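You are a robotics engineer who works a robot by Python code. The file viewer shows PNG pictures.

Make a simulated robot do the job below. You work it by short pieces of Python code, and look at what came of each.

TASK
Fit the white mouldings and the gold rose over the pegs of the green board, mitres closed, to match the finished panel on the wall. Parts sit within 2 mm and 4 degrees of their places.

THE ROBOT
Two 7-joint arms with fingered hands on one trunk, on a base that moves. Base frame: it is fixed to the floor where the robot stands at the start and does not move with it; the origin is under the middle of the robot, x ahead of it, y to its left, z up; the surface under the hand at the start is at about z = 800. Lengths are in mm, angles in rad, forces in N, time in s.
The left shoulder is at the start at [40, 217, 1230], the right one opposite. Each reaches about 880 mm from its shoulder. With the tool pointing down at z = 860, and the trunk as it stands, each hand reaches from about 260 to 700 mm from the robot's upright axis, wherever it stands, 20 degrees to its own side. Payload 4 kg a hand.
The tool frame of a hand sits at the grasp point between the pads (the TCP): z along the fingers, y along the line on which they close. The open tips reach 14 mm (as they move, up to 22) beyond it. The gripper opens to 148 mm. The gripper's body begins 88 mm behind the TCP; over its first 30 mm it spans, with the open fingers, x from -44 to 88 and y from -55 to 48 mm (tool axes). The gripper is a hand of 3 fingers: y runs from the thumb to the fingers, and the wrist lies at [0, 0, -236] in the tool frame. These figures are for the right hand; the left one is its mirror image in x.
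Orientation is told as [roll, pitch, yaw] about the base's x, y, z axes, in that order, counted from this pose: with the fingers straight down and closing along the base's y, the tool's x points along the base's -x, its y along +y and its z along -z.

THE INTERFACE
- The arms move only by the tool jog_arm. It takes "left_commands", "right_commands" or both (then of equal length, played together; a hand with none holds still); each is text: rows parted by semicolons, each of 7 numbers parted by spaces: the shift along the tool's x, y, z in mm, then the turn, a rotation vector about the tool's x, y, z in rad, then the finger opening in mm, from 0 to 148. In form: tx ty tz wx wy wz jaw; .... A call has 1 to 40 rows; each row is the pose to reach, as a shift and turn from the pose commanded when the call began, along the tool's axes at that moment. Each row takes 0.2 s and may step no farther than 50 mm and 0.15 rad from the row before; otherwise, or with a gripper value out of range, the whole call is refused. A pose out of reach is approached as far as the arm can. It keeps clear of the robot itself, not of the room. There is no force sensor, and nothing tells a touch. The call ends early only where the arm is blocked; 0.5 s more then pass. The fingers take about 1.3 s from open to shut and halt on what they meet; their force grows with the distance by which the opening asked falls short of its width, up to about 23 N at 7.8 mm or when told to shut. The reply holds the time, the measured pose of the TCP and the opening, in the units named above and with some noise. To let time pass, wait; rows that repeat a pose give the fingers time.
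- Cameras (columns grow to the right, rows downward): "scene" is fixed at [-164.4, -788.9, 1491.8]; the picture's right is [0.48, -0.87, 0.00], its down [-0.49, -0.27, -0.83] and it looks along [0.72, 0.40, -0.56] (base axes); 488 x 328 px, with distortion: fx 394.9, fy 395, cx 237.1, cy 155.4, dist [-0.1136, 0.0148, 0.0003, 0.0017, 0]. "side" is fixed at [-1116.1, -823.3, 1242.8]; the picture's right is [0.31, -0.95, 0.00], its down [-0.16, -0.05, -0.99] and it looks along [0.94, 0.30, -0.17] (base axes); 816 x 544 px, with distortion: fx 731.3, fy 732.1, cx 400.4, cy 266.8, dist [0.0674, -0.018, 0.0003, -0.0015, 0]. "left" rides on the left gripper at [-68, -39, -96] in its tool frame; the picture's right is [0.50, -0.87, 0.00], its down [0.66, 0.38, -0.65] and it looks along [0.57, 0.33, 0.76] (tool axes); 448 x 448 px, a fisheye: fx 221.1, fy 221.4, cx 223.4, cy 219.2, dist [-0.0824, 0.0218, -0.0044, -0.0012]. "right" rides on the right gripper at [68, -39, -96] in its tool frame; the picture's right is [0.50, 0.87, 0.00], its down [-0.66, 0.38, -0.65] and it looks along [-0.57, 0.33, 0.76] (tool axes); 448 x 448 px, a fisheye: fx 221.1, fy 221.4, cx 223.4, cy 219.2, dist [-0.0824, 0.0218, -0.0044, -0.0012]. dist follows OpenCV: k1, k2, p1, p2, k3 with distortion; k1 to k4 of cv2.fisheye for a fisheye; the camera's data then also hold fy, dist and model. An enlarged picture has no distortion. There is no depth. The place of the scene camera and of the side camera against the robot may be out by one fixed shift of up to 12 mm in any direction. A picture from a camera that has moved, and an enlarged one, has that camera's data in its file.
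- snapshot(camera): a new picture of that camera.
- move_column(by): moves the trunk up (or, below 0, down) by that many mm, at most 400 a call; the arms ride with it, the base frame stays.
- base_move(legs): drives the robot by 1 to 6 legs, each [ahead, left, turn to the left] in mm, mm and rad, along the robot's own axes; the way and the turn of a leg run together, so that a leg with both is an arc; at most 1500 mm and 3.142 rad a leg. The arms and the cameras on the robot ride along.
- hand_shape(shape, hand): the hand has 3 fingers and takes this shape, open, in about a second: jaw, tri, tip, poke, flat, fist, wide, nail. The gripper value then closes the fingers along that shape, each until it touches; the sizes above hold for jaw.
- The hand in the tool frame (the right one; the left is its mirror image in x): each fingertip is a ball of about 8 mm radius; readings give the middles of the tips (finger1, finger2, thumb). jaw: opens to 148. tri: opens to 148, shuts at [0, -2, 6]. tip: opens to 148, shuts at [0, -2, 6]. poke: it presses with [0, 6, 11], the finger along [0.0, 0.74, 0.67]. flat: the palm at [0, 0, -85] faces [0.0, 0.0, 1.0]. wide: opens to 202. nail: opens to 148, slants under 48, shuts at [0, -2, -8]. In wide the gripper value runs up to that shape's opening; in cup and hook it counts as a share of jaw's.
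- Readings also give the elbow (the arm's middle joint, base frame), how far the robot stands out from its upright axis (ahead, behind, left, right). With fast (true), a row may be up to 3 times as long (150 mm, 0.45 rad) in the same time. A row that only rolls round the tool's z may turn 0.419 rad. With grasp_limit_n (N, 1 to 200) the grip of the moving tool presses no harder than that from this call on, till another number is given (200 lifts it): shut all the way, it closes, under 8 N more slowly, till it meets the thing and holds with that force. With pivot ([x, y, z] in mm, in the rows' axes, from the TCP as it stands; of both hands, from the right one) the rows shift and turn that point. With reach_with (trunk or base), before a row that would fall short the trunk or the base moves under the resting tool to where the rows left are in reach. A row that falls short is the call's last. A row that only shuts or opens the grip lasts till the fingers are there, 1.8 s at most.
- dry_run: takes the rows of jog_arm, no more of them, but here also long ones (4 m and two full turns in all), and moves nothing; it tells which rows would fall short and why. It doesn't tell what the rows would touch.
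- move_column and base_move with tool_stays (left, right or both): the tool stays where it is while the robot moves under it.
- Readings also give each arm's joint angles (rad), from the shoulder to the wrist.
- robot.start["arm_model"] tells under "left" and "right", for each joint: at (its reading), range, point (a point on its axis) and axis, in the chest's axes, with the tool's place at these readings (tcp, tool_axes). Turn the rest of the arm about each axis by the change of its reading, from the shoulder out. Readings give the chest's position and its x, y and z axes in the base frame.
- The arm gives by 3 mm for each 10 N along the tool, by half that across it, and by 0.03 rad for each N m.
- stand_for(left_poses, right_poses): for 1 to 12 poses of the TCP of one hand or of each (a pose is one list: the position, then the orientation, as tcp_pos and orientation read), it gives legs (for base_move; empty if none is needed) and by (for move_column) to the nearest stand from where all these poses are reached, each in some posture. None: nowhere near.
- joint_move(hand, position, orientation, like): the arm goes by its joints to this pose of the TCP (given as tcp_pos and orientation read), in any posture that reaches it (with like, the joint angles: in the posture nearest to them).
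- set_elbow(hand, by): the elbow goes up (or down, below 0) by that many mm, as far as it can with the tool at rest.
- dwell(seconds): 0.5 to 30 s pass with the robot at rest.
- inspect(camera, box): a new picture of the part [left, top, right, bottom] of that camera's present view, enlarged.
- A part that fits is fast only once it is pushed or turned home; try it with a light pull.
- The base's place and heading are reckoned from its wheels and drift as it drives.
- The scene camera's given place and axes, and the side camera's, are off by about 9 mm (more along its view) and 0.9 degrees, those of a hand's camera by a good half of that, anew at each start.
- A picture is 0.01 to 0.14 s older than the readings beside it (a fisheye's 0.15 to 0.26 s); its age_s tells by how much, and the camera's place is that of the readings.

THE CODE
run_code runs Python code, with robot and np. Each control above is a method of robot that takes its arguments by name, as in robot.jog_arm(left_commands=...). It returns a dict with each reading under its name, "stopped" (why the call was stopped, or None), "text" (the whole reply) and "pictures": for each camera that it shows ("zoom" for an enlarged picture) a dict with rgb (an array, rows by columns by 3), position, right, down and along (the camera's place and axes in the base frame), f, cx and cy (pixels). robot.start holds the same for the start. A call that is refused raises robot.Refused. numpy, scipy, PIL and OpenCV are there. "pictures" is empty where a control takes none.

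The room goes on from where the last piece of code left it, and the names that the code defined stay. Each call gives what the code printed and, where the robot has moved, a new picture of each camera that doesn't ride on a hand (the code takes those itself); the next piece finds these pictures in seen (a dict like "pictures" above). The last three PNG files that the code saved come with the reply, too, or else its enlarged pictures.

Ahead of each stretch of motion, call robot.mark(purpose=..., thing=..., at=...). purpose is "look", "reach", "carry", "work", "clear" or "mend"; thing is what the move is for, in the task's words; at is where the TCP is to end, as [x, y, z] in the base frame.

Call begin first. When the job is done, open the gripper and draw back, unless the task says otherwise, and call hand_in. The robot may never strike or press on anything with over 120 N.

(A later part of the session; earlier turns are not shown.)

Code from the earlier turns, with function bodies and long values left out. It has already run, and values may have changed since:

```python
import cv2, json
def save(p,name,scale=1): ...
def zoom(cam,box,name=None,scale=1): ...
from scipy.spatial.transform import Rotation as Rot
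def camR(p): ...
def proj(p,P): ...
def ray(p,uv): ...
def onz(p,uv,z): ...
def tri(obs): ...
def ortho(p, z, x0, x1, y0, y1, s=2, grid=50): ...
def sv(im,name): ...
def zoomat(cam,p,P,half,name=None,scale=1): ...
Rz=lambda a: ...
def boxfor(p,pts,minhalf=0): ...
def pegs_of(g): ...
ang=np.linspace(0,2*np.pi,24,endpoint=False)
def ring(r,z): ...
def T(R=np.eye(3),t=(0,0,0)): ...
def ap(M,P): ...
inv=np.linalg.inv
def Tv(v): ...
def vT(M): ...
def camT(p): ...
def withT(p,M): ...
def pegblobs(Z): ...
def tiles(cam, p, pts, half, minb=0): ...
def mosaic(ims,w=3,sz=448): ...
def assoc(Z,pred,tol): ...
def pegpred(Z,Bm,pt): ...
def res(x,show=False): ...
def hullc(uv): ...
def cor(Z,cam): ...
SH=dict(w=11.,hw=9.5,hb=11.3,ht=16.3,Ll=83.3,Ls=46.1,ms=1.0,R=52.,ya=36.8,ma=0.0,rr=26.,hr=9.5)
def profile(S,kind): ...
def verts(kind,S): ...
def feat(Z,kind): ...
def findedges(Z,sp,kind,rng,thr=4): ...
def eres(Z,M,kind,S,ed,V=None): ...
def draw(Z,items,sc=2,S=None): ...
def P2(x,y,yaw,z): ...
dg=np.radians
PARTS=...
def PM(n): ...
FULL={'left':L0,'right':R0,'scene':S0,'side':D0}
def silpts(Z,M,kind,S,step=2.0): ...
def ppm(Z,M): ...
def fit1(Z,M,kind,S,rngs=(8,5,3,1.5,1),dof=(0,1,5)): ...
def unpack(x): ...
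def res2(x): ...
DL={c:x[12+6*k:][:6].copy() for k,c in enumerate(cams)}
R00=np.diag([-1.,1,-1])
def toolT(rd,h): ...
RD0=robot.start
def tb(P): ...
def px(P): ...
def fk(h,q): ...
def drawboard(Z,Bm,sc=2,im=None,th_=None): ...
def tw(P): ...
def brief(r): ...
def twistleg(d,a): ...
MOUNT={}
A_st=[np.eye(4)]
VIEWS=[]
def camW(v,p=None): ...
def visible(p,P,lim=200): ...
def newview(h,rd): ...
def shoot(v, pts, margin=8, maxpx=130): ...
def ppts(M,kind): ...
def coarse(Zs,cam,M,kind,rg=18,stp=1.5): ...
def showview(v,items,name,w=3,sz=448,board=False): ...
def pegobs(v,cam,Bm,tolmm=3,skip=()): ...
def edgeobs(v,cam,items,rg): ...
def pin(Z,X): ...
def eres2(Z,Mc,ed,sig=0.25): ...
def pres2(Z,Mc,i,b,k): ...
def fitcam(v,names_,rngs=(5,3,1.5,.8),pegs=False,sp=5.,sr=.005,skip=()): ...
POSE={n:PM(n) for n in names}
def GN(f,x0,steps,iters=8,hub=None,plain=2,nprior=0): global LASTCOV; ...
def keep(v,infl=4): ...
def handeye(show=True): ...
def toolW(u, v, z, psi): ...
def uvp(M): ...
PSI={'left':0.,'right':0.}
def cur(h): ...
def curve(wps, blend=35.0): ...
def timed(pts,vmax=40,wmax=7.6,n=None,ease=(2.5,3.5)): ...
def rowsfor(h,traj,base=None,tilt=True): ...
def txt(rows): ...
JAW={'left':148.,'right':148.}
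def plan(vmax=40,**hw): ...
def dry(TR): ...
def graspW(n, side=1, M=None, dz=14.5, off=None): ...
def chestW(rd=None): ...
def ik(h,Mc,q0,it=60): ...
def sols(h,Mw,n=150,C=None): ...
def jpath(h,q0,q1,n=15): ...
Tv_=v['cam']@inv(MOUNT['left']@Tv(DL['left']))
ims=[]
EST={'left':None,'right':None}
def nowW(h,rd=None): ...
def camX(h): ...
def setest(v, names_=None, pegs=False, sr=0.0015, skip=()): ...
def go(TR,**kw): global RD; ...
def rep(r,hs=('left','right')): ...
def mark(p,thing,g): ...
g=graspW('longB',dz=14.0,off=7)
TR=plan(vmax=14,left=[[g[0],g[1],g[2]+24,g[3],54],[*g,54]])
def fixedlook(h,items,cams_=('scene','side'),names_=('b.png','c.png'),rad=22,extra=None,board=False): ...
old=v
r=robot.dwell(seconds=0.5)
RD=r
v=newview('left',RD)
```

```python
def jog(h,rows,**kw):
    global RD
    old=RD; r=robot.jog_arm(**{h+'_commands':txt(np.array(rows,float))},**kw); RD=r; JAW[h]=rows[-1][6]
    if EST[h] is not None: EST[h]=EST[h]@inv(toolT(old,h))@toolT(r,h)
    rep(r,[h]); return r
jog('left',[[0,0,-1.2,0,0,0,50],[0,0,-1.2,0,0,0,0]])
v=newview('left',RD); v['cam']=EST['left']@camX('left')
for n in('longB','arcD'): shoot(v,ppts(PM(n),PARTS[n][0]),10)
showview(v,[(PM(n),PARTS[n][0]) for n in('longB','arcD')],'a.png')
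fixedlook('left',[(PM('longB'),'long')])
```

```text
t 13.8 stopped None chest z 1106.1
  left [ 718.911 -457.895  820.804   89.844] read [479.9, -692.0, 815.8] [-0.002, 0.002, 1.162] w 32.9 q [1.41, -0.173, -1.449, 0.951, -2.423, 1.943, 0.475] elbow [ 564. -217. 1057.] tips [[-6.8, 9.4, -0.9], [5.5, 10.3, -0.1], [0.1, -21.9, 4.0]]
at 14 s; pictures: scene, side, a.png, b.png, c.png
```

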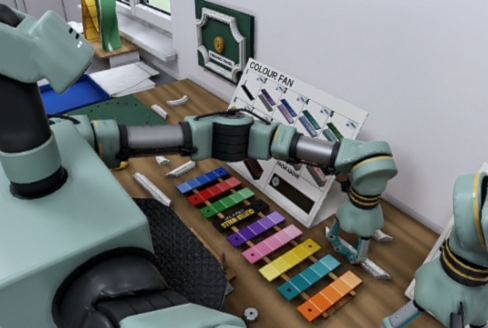

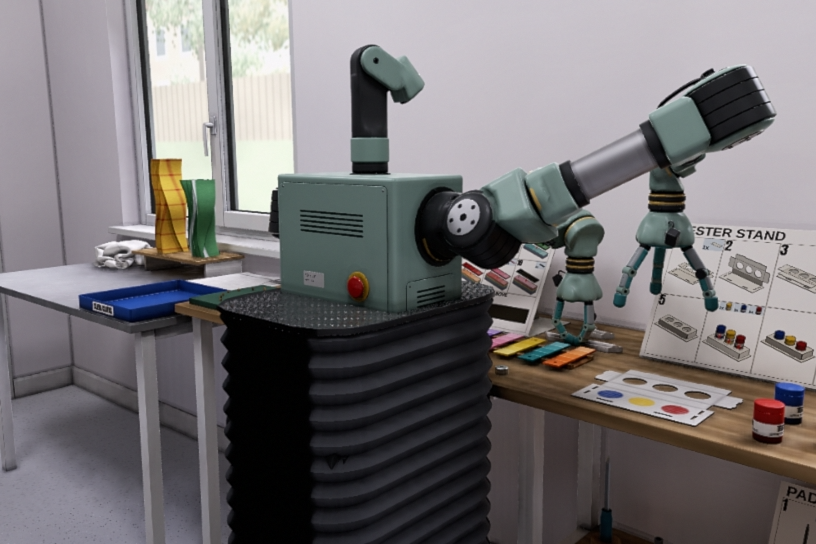

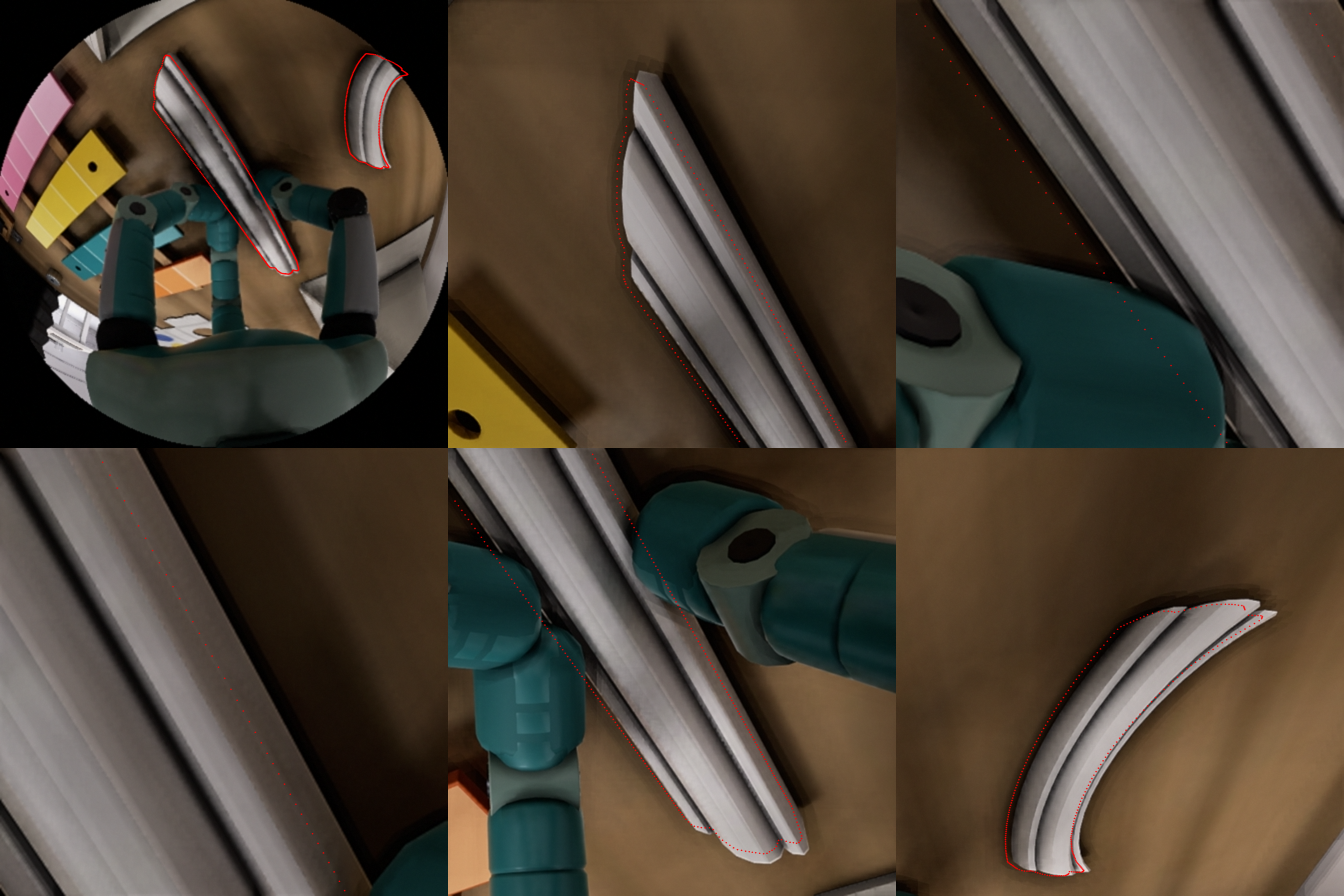

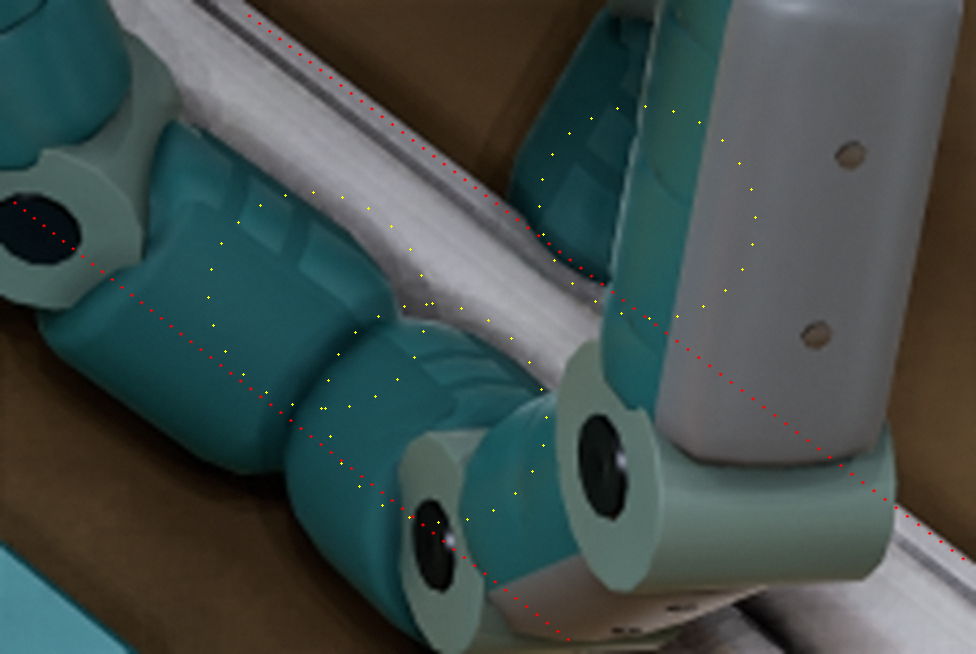

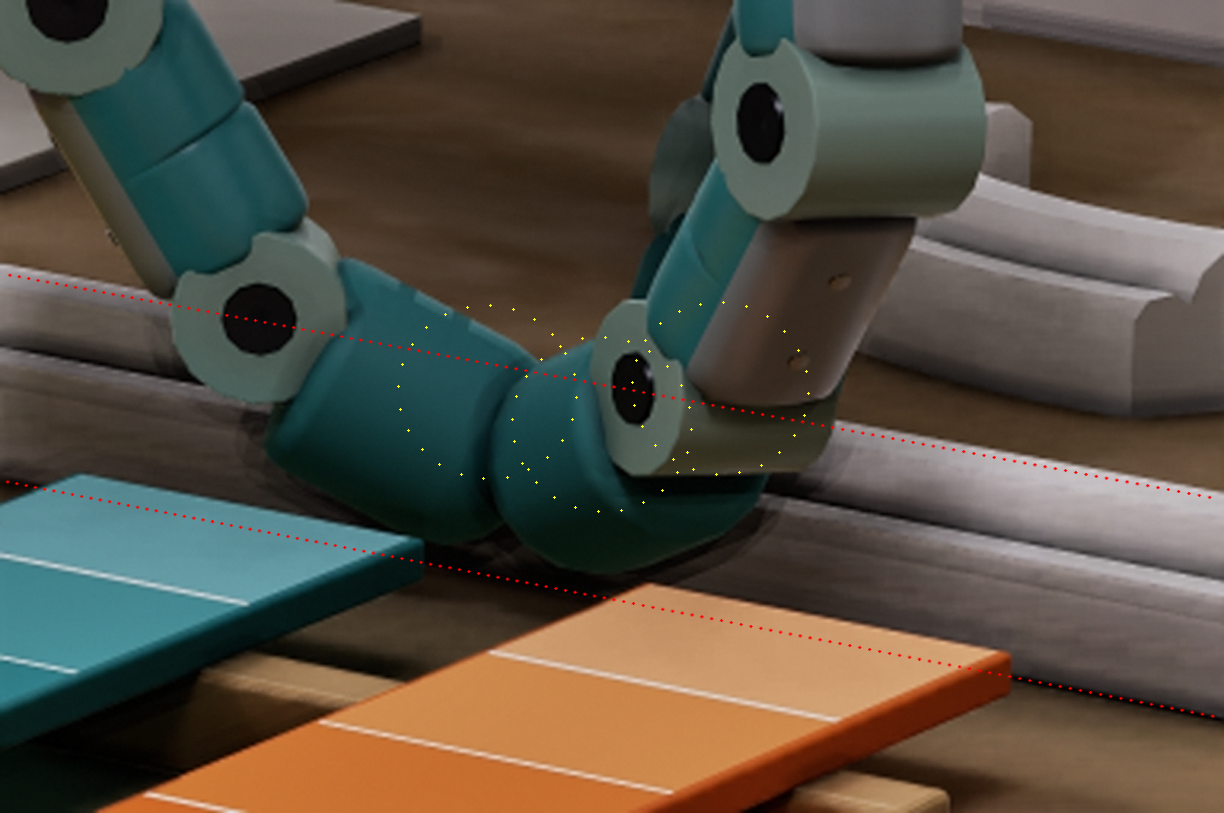

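```python
def fitheld(v,M0,kind,rngs=(4,2.5,1.5,.8,.8),sp=(10,10,10),sr=(.15,.15,.15),others=()):
    # part pose in the tool frame, from this view only
    h=v['h']; Xi=inv(camX(h)); x=np.zeros(6)
    for rg in rngs:
        eo=edgeobs(v,camX(h),[('p',M0@Tv(x),kind)],rg)
        def f(x):
            s=max(1,rg/1.5); Mc=Xi@M0@Tv(x)
            return np.concatenate([eres2(Z,Mc,ed)/s for Z,n,ed in eo]+[x[:3]/np.array(sp),x[3:]/np.array(sr)])
        x,sd,r=GN(f,x,[.02]*3+[2e-4]*3,iters=6,hub=1.5,plain=0,nprior=6)
    v['heo']=eo
    return M0@Tv(x),sd,np.median(abs(r)),sum(len(e[2]['I']) for e in eo)
def hdesc(M): return np.r_[M[:3,3],np.degrees(Rot.from_matrix(R00@M[:3,:3]).as_euler('xyz'))]
Mh,sd,m,n=fitheld(v,inv(EST['left'])@POSE['longB'],'long'); print(hdesc(Mh),sd,m,n)
setest(v,['arcD']); print(cur('left')); print('part moved',vT(inv(POSE['longB'])@EST['left']@Mh))
ims=[draw(withT(Z,camX('left')),[(Mh,'long')],2) for Z in v['Z'][:4]]; sv(mosaic(ims,2,600),'a.png')
# cross-section sketch
im=np.full((500,700,3),255,np.uint8); f=lambda y,z:(int(350+y*10),int(200+z*10))
pr=ap(Mh,np.c_[profile(SH,'long')[:,0],np.zeros(16),profile(SH,'long')[:,1]]); cv2.polylines(im,[np.array([f(p[1],p[2]) for p in pr])],True,(0,0,0),2)
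for t in RD['left_fingertips']: cv2.circle(im,f(t[1],t[2]),80,(0,150,150),2)
sv(im,'b.png')
Z=zoom('left',[170,150,310,290],'c.png',2)
```

```text
[  0.594  -8.268  15.165   0.416  -5.86  -90.497] [0.046 0.075 0.142 0.002 0.007 0.001] 0.12077272365697994 184
[ 716.709 -457.183  820.241   89.876]
part moved [ 0.338 -0.004  2.066  0.004 -0.105 -0.01 ]
at 14 s; pictures: a.png, b.png, c.png
```

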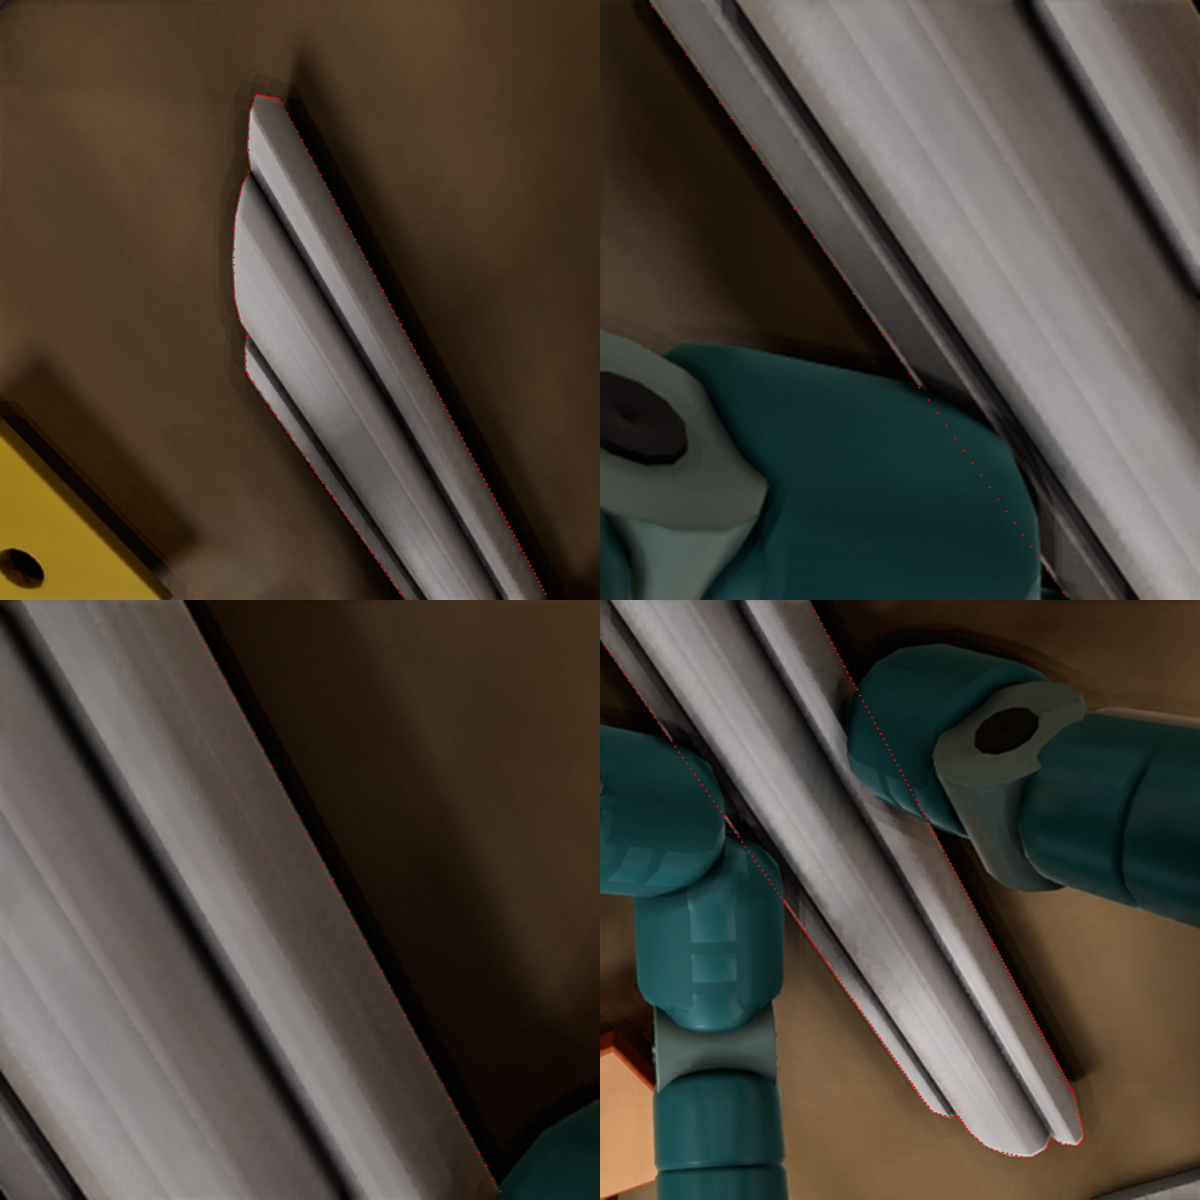

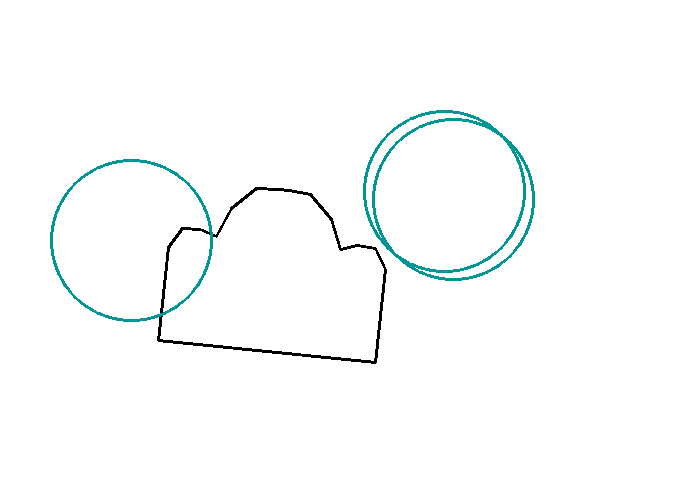

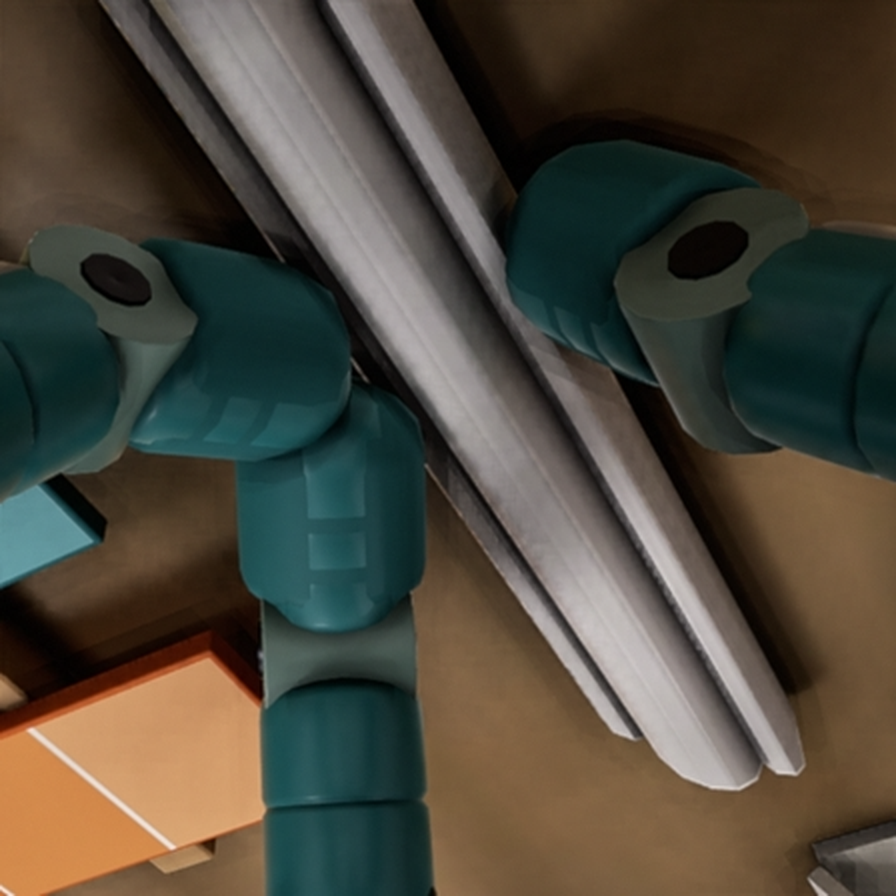

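```python
mark('mend','long white moulding: ease the grip and take it level',cur('left'))
jog('left',[[0,0,0,0,0,0,28],[0,0,0,0,0,0,36],[0,0,0,0,0,0,46],[0,0,0,0,0,0,46]])
v=newview('left',RD); v['cam']=EST['left']@camX('left')
for n in('longB','arcD'): shoot(v,ppts(PM(n),PARTS[n][0]),10)
Mh,sd,m,n=fitheld(v,inv(EST['left'])@POSE['longB'],'long'); print(hdesc(Mh),sd,m,n)
setest(v,['arcD']); print(cur('left')); print('part moved',vT(inv(POSE['longB'])@EST['left']@Mh))
CZ={'left':zoom('left',[90,140,330,290])}
for cam in('scene','side'):
    p=cor(FULL[cam],cam); tips=ap(nowW('left'),RD['left_fingertips']); CZ[cam]=zoom(cam,boxfor(p,np.vstack([tips+d for d in np.vstack([np.eye(3),-np.eye(3)])*20]+[tips+[0,0,45]]),8))
save(CZ['left'],'a.png',2); save(CZ['scene'],'b.png',2); save(CZ['side'],'c.png',1.5)
```

```text
t 15.5 stopped None chest z 1106.1
  left [ 716.463 -459.14   818.942   89.876] read [478.9, -693.7, 814.5] [-0.002, 0.002, 1.162] w 46.4 q [1.408, -0.173, -1.45, 0.953, -2.424, 1.941, 0.476] elbow [ 564. -217. 1057.] tips [[-25.5, 15.0, 6.0], [25.1, 15.0, 6.0], [0.3, -31.2, 6.0]]
[  0.284  -7.297  15.817   0.078   0.656 -90.297] [0.044 0.081 0.152 0.002 0.007 0.001] 0.11631221796463445 205
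[ 716.694 -457.664  819.063   89.93 ]
part moved [-0.67  -0.179  0.221 -0.002  0.01  -0.006]
at 16 s; pictures: scene, side, a.png, b.png, c.png
```

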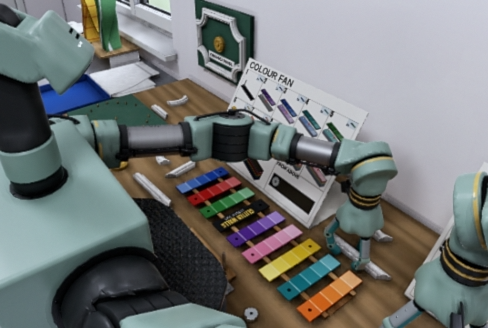

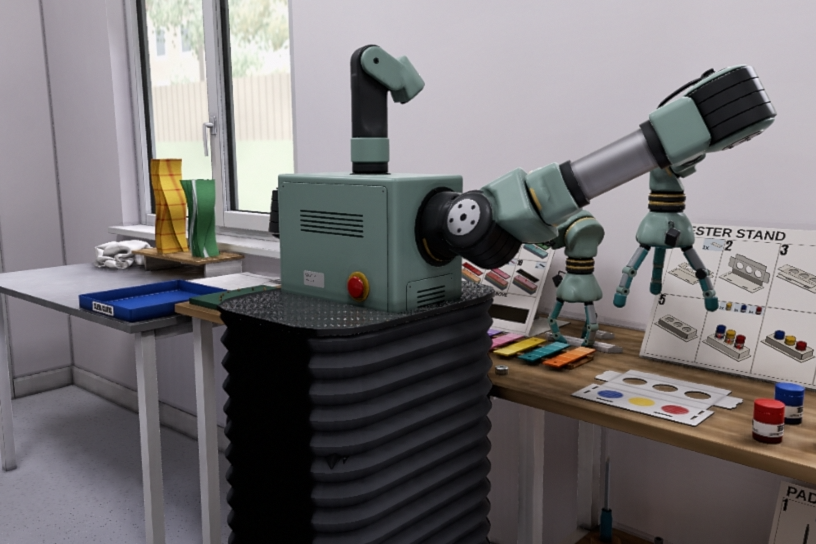

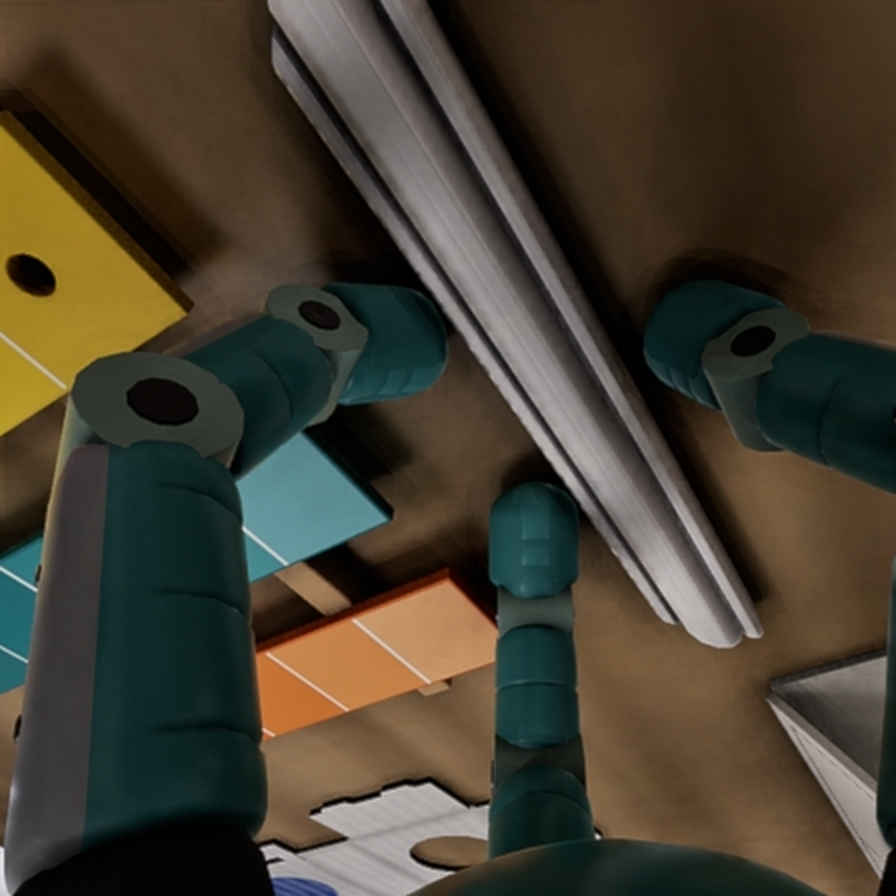

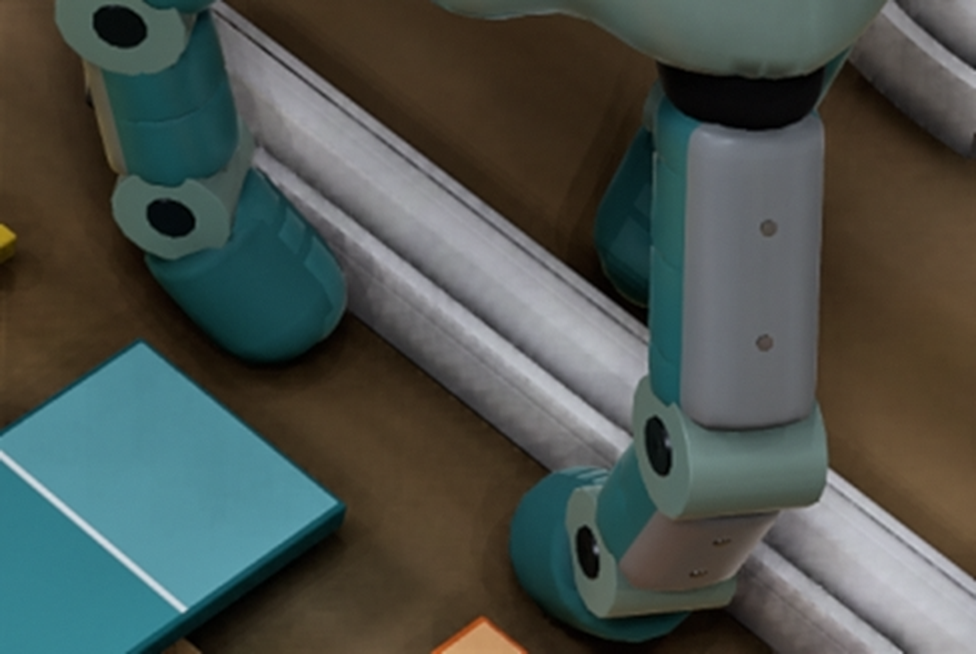

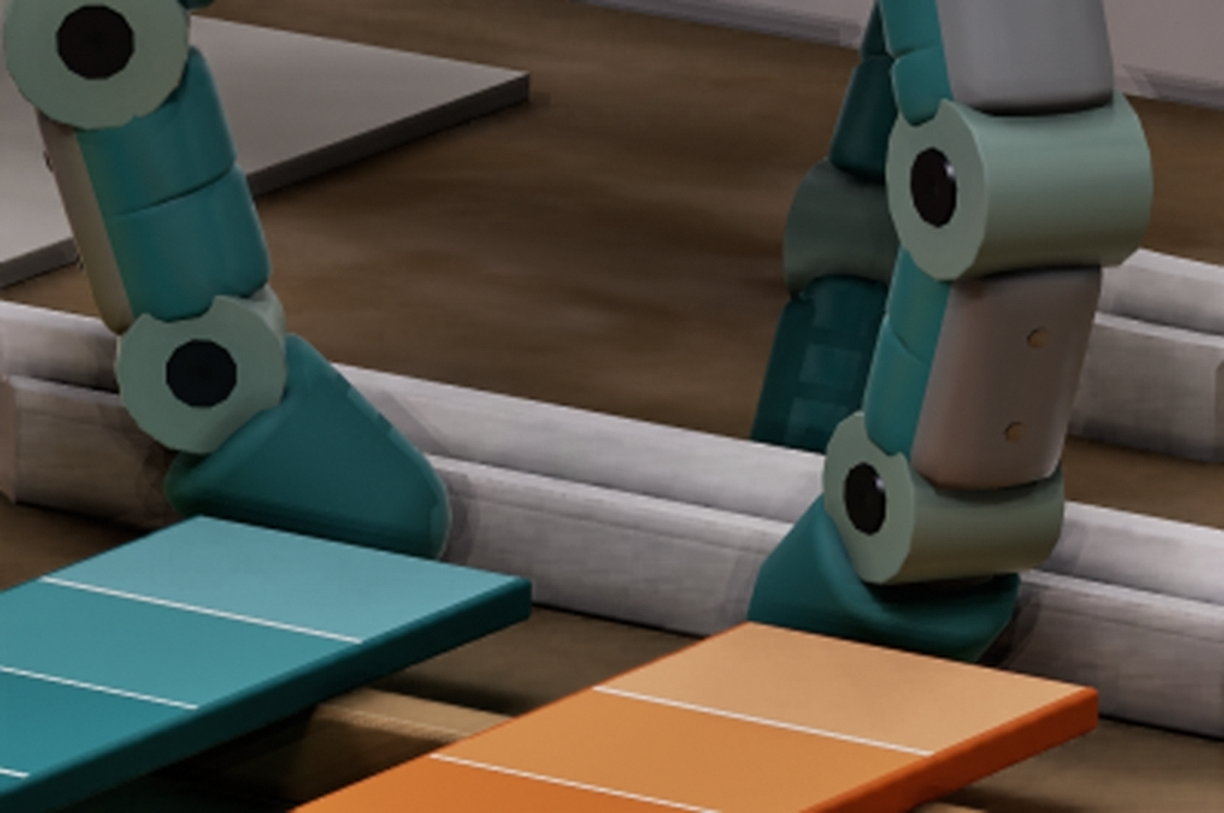

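```python
camL=EST['left']@camX('left')
CV={'left':withT(CZ['left'],camL),'scene':cor(CZ['scene'],'scene'),'side':cor(CZ['side'],'side')}; sc={'left':2,'scene':2,'side':1.5}
ob=[('left',150,1,0,(318,314)),('left',270,-1,0,(753,340)),('left',150,1,1,(162,401)),
('scene',150,-1,0,(171,217)),('scene',150,-1,1,(120,26)),('scene',30,1,0,(588,552)),('scene',30,1,1,(657,446)),
('side',150,-1,0,(201,373)),('side',150,-1,1,(95,41)),('side',30,1,0,(865,497)),('side',30,1,1,(934,187))]
def cap(a,s,p): a=dg(a); return np.array([p[0]*np.cos(a)-s*p[2]*np.sin(a),p[0]*np.sin(a)+s*p[2]*np.cos(a),p[1]])
def f(x):
    M=EST['left']@Tv([x[0],x[1],0,0,0,x[2]]); r=[]
    for c,a,s,j,uv in ob:
        P=ap(M,cap(a,s,x[3+3*j:6+3*j])); r+=list((proj(CV[c],P)-((np.array(uv)+.5)/sc[c]-.5))/ppm(CV[c],T(t=P))/(.15 if c=='left' else .4))
    return np.r_[r,x[2]/.004]
x,sd,r=GN(f,[0,0,0,45,-10,9,55,-40,10],[.02,.02,1e-4]+[.02]*6); print(x,sd); print(r)
```

```text
[ -1.1     1.311   0.03   43.475  -7.018   5.942  55.057 -39.176   6.766] [0.181 0.118 0.002 0.128 0.288 0.299 0.158 0.268 0.341]
[-0.007  7.798  3.507 -7.2   -1.455  2.244  2.743 -1.18   0.444 -1.841 -2.527 -1.306 -3.043  0.522  2.311  2.135 -0.071  2.577 -2.44   2.303 -2.915
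  2.989  7.558]
at 16 s; pictures: none, as the robot has not moved
```

```python
ob2=[o for o in ob if o[1]!=270]
def f(x):
    M=EST['left']@Tv([x[0],x[1],0,0,0,x[2]]); r=[]
    for c,a,s,j,uv in ob2:
        P=ap(M,cap(a,s,x[3+3*j:6+3*j])); r+=list((proj(CV[c],P)-((np.array(uv)+.5)/sc[c]-.5))/ppm(CV[c],T(t=P))/(.15 if c=='left' else .4))
    return np.r_[r,x[2]/.004]
x,sd,r=GN(f,[0,0,0,45,-10,9,55,-40,10],[.02,.02,1e-4]+[.02]*6); print(x,sd); print(r)
for j,(a,s,us,ud) in enumerate([(150,-1,(171,217),(201,373)),(150,-1,(120,26),(95,41)),(30,1,(588,552),(865,497)),(30,1,(657,446),(934,187))]):
    X,e=tri([(CV['scene'],(np.array(us)+.5)/2-.5),(CV['side'],(np.array(ud)+.5)/1.5-.5)]); print(ap(inv(EST['left']),X),e)
mark('reach','long white moulding: grip it level',cur('left'))
jog('left',[[0,0,-0.8,0,0,0,40],[0,0,-0.8,0,0,0,32],[0,0,-0.8,0,0,0,32]])
v=newview('left',RD); v['cam']=EST['left']@camX('left')
for n in('longB','arcD'): shoot(v,ppts(PM(n),PARTS[n][0]),10)
Mh,sd,m,n=fitheld(v,inv(EST['left'])@POSE['longB'],'long'); print(hdesc(Mh),sd,m,n)
setest(v,['arcD']); print(cur('left')); print('part moved',vT(inv(POSE['longB'])@EST['left']@Mh))
Z=zoom('left',[170,150,310,290],'a.png',2); fixedlook('left',[(PM('longB'),'long')])
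```

```text
[ -0.413  -0.069   0.006  45.151  -8.488   8.316  55.892 -40.552   8.984] [0.252 0.148 0.003 0.234 0.346 0.347 0.211 0.31  0.387]
[-0.872 -0.626 -0.953 -0.     1.112  0.501  0.789  0.633  0.158 -0.402 -0.028 -0.193  1.629  0.126  1.38   0.825  0.475 -0.261 -0.127  0.02   1.465]
[-36.069  29.675  -8.471] [array([-0.3, -0.1]), array([0.6, 0.1])]
[-44.868  35.698 -40.875] [array([-0.4, -0.2]), array([0.8, 0.1])]
[34.34  30.095 -8.408] [array([-0.3, -0.1]), array([0.6, 0.1])]
[ 43.388  36.016 -40.596] [array([0., 0.]), array([-0.1, -0. ])]
t 17.0 stopped None chest z 1106.1
  left [ 716.912 -454.627  821.959   89.93 ] read [480.3, -691.0, 817.4] [-0.002, 0.002, 1.162] w 31.4 q [1.412, -0.171, -1.449, 0.955, -2.423, 1.944, 0.475] elbow [ 567. -217. 1058.] tips [[-9.4, 8.9, 0.8], [10.2, 9.9, 1.1], [-0.2, -23.2, 5.5]]
[  0.771  -8.081  16.666   0.425  -6.281 -90.16 ] [0.047 0.074 0.143 0.002 0.007 0.001] 0.12591706959347004 187
[ 716.845 -456.01   822.07    89.873]
part moved [ 0.299  0.997  2.396  0.005 -0.113 -0.004]
at 17 s; pictures: scene, side, a.png, b.png, c.png
```

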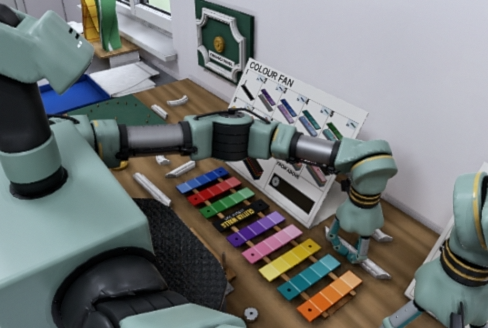

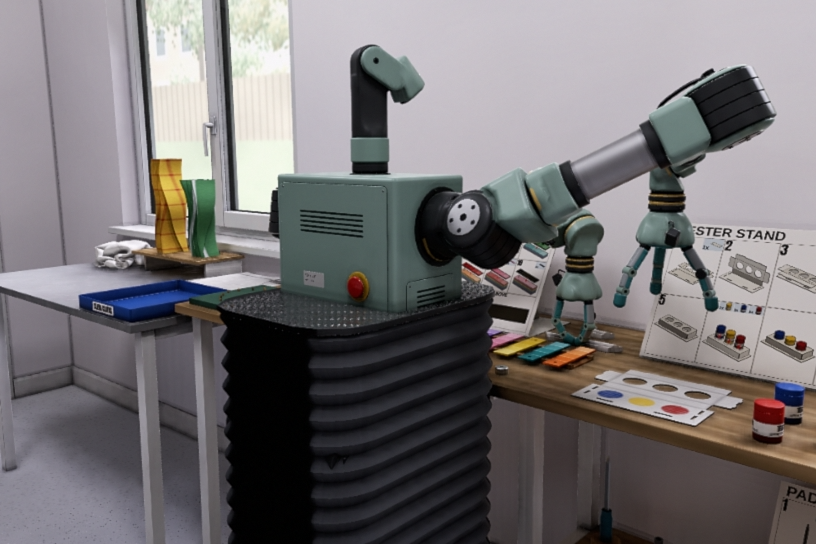

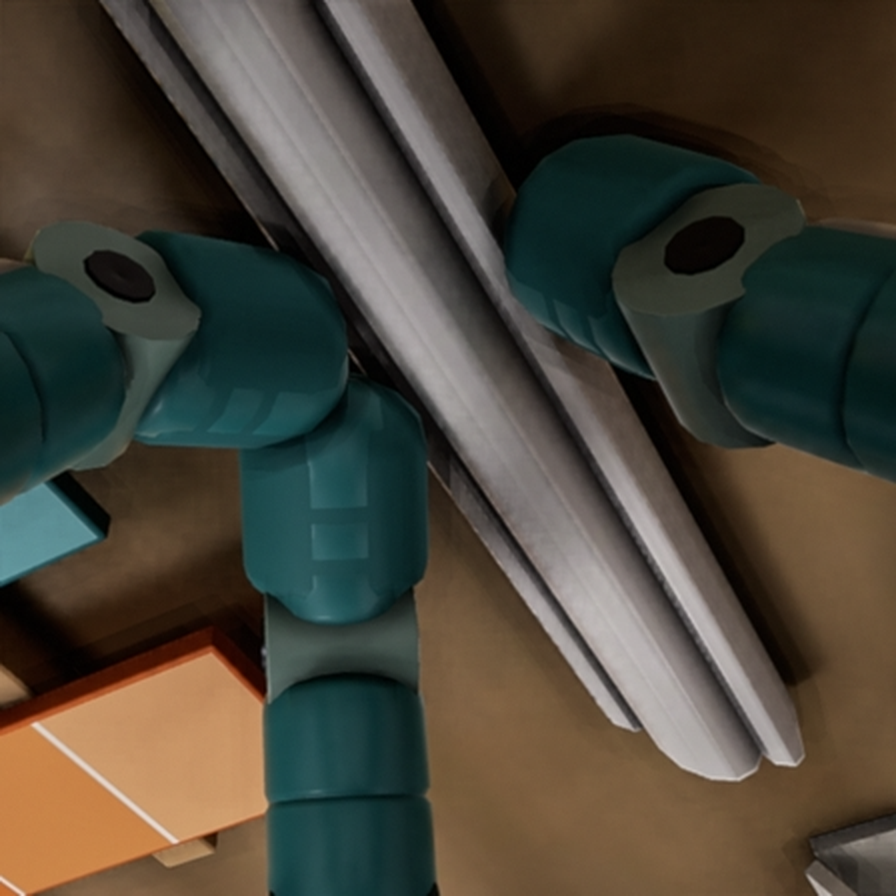

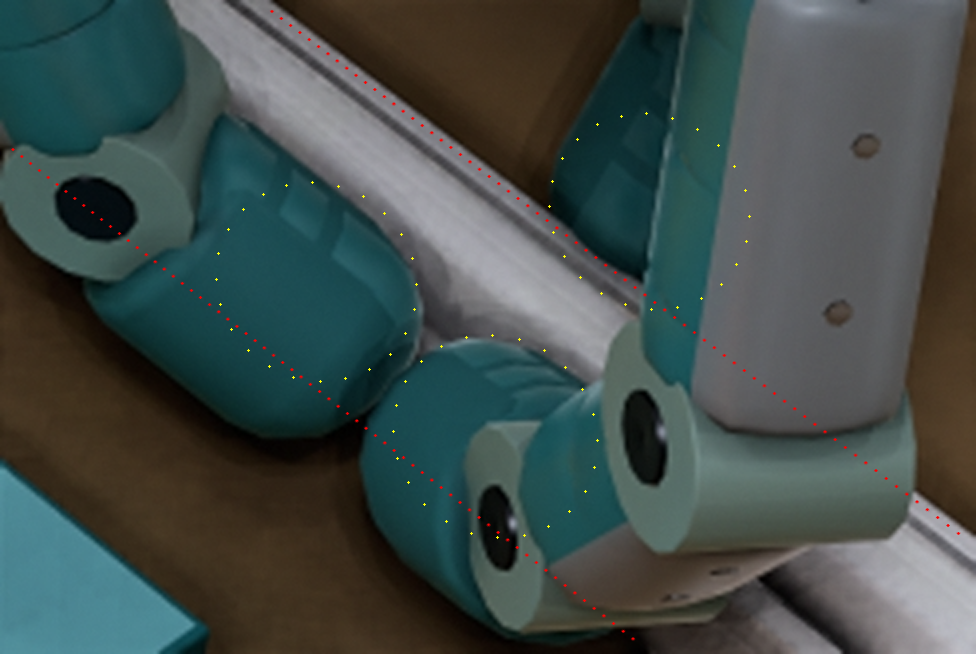

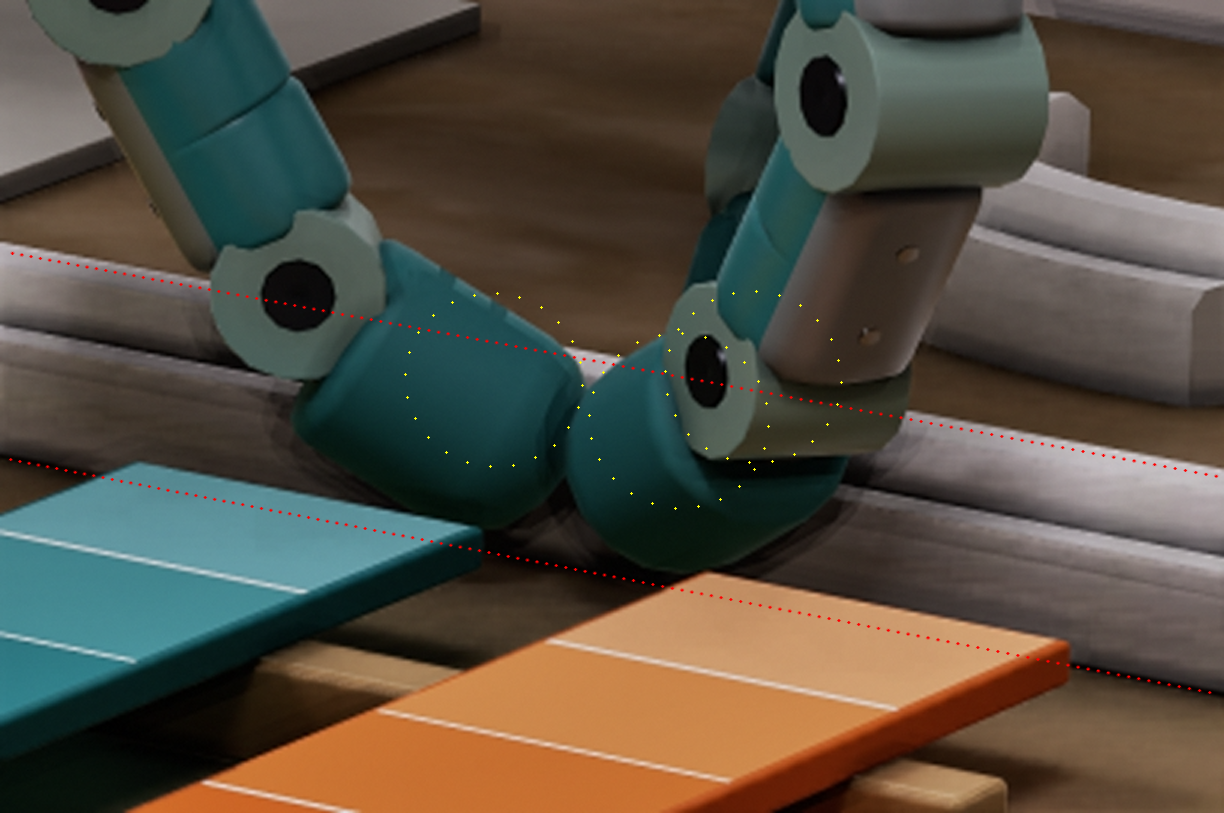

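```python
def check_hold(h,n,ref,pic=True):
    global v,Mh
    v=newview(h,RD); v['cam']=EST[h]@camX(h)
    for k in [n]+ref: shoot(v,ppts(POSE[k],PARTS[k][0]),10)
    Mh,sd,m,cnt=fitheld(v,inv(EST[h])@POSE[n],PARTS[n][0]); print('in hand',hdesc(Mh),round(m,2),cnt)
    if ref: setest(v,ref); print('hand',cur(h),'part moved',vT(inv(POSE[n])@EST[h]@Mh))
mark('mend','long white moulding: ease the grip and take it level',cur('left'))
jog('left',[[0,0,0,0,0,0,38],[0,0,0,0,0,0,46],[0,0,0,0,0,0,46]])
check_hold('left','longB',['arcD'])
```

```text
t 18.2 stopped None chest z 1106.1
  left [ 717.398 -455.772  820.17    89.873] read [480.9, -691.0, 815.5] [0.0, 0.002, 1.162] w 46.6 q [1.41, -0.171, -1.45, 0.956, -2.423, 1.943, 0.476] elbow [ 565. -217. 1055.] tips [[-25.6, 15.3, 5.9], [26.7, 15.1, 6.1], [-0.4, -30.5, 6.2]]
in hand [  0.432  -7.709  16.696   0.08    0.561 -90.109] 0.11 199
hand [ 716.724 -456.23   820.37    89.855] part moved [-0.216  1.111  0.654 -0.001  0.008 -0.004]
at 18 s; pictures: scene, side, 150_zoom.png, 151_zoom.png, 152_zoom.png
```

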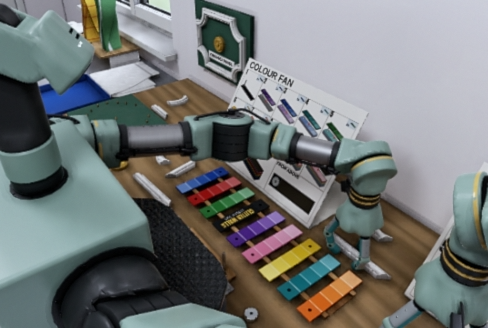

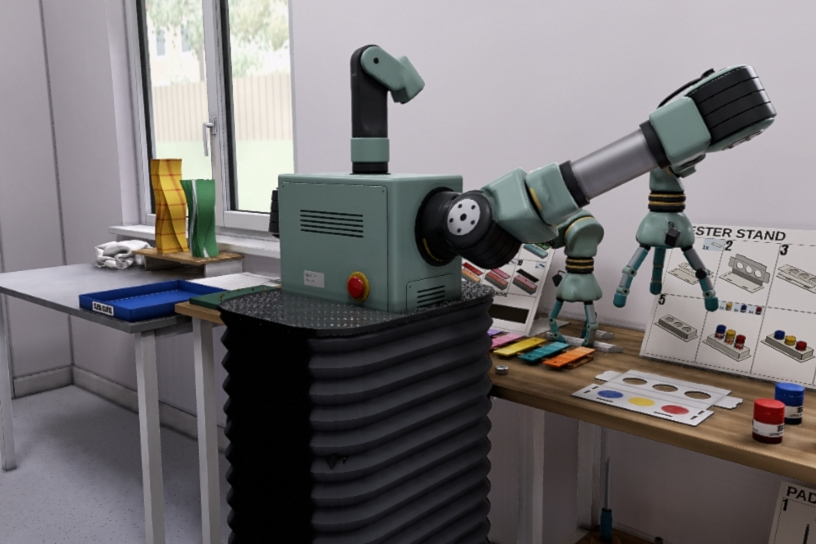

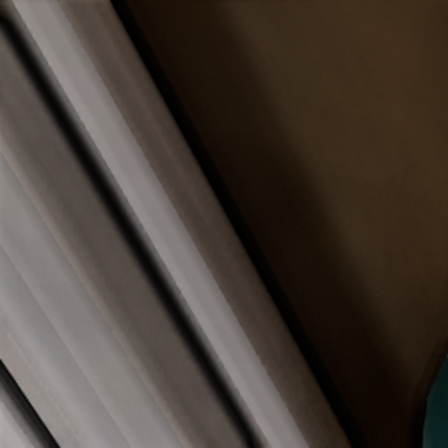

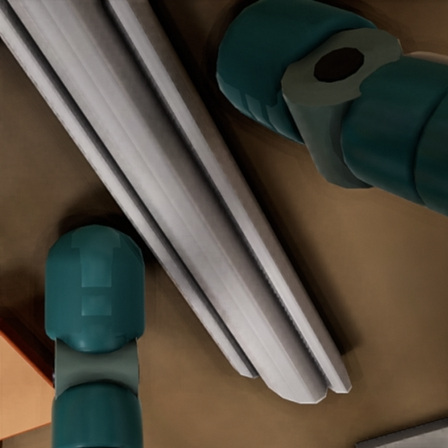

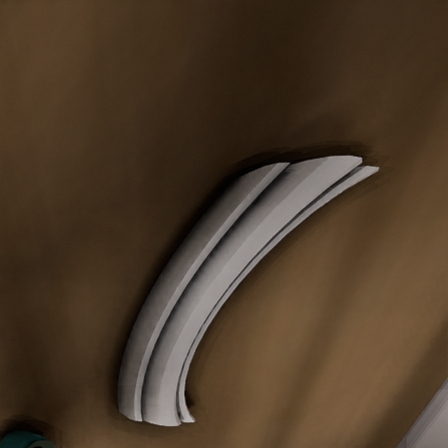

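```python
jog('left',[[0,0,1.6,0,0,0,46],[0,0,1.6,0,0,0,0]],grasp_limit_n=5)
check_hold('left','longB',['arcD'])
Z=zoom('left',[170,150,310,290],'a.png',2); fixedlook('left',[(PM('longB'),'long')])
```

```text
t 19.9 stopped None chest z 1106.1
  left [ 715.581 -455.851  819.968   89.913] read [480.0, -690.2, 815.1] [-0.002, 0.0, 1.163] w 27.9 q [1.408, -0.171, -1.45, 0.955, -2.424, 1.941, 0.476] elbow [ 565. -217. 1055.] tips [[-14.1, 9.5, 4.6], [14.2, 10.2, 4.8], [0.2, -23.3, 6.0]]
in hand [  1.283  -8.427  16.916  -0.158   0.49  -90.564] 0.21 210
hand [ 716.344 -455.396  820.185   89.913] part moved [ 0.132  1.112  0.258 -0.004  0.006 -0.011]
at 20 s; pictures: scene, side, a.png, b.png, c.png
```

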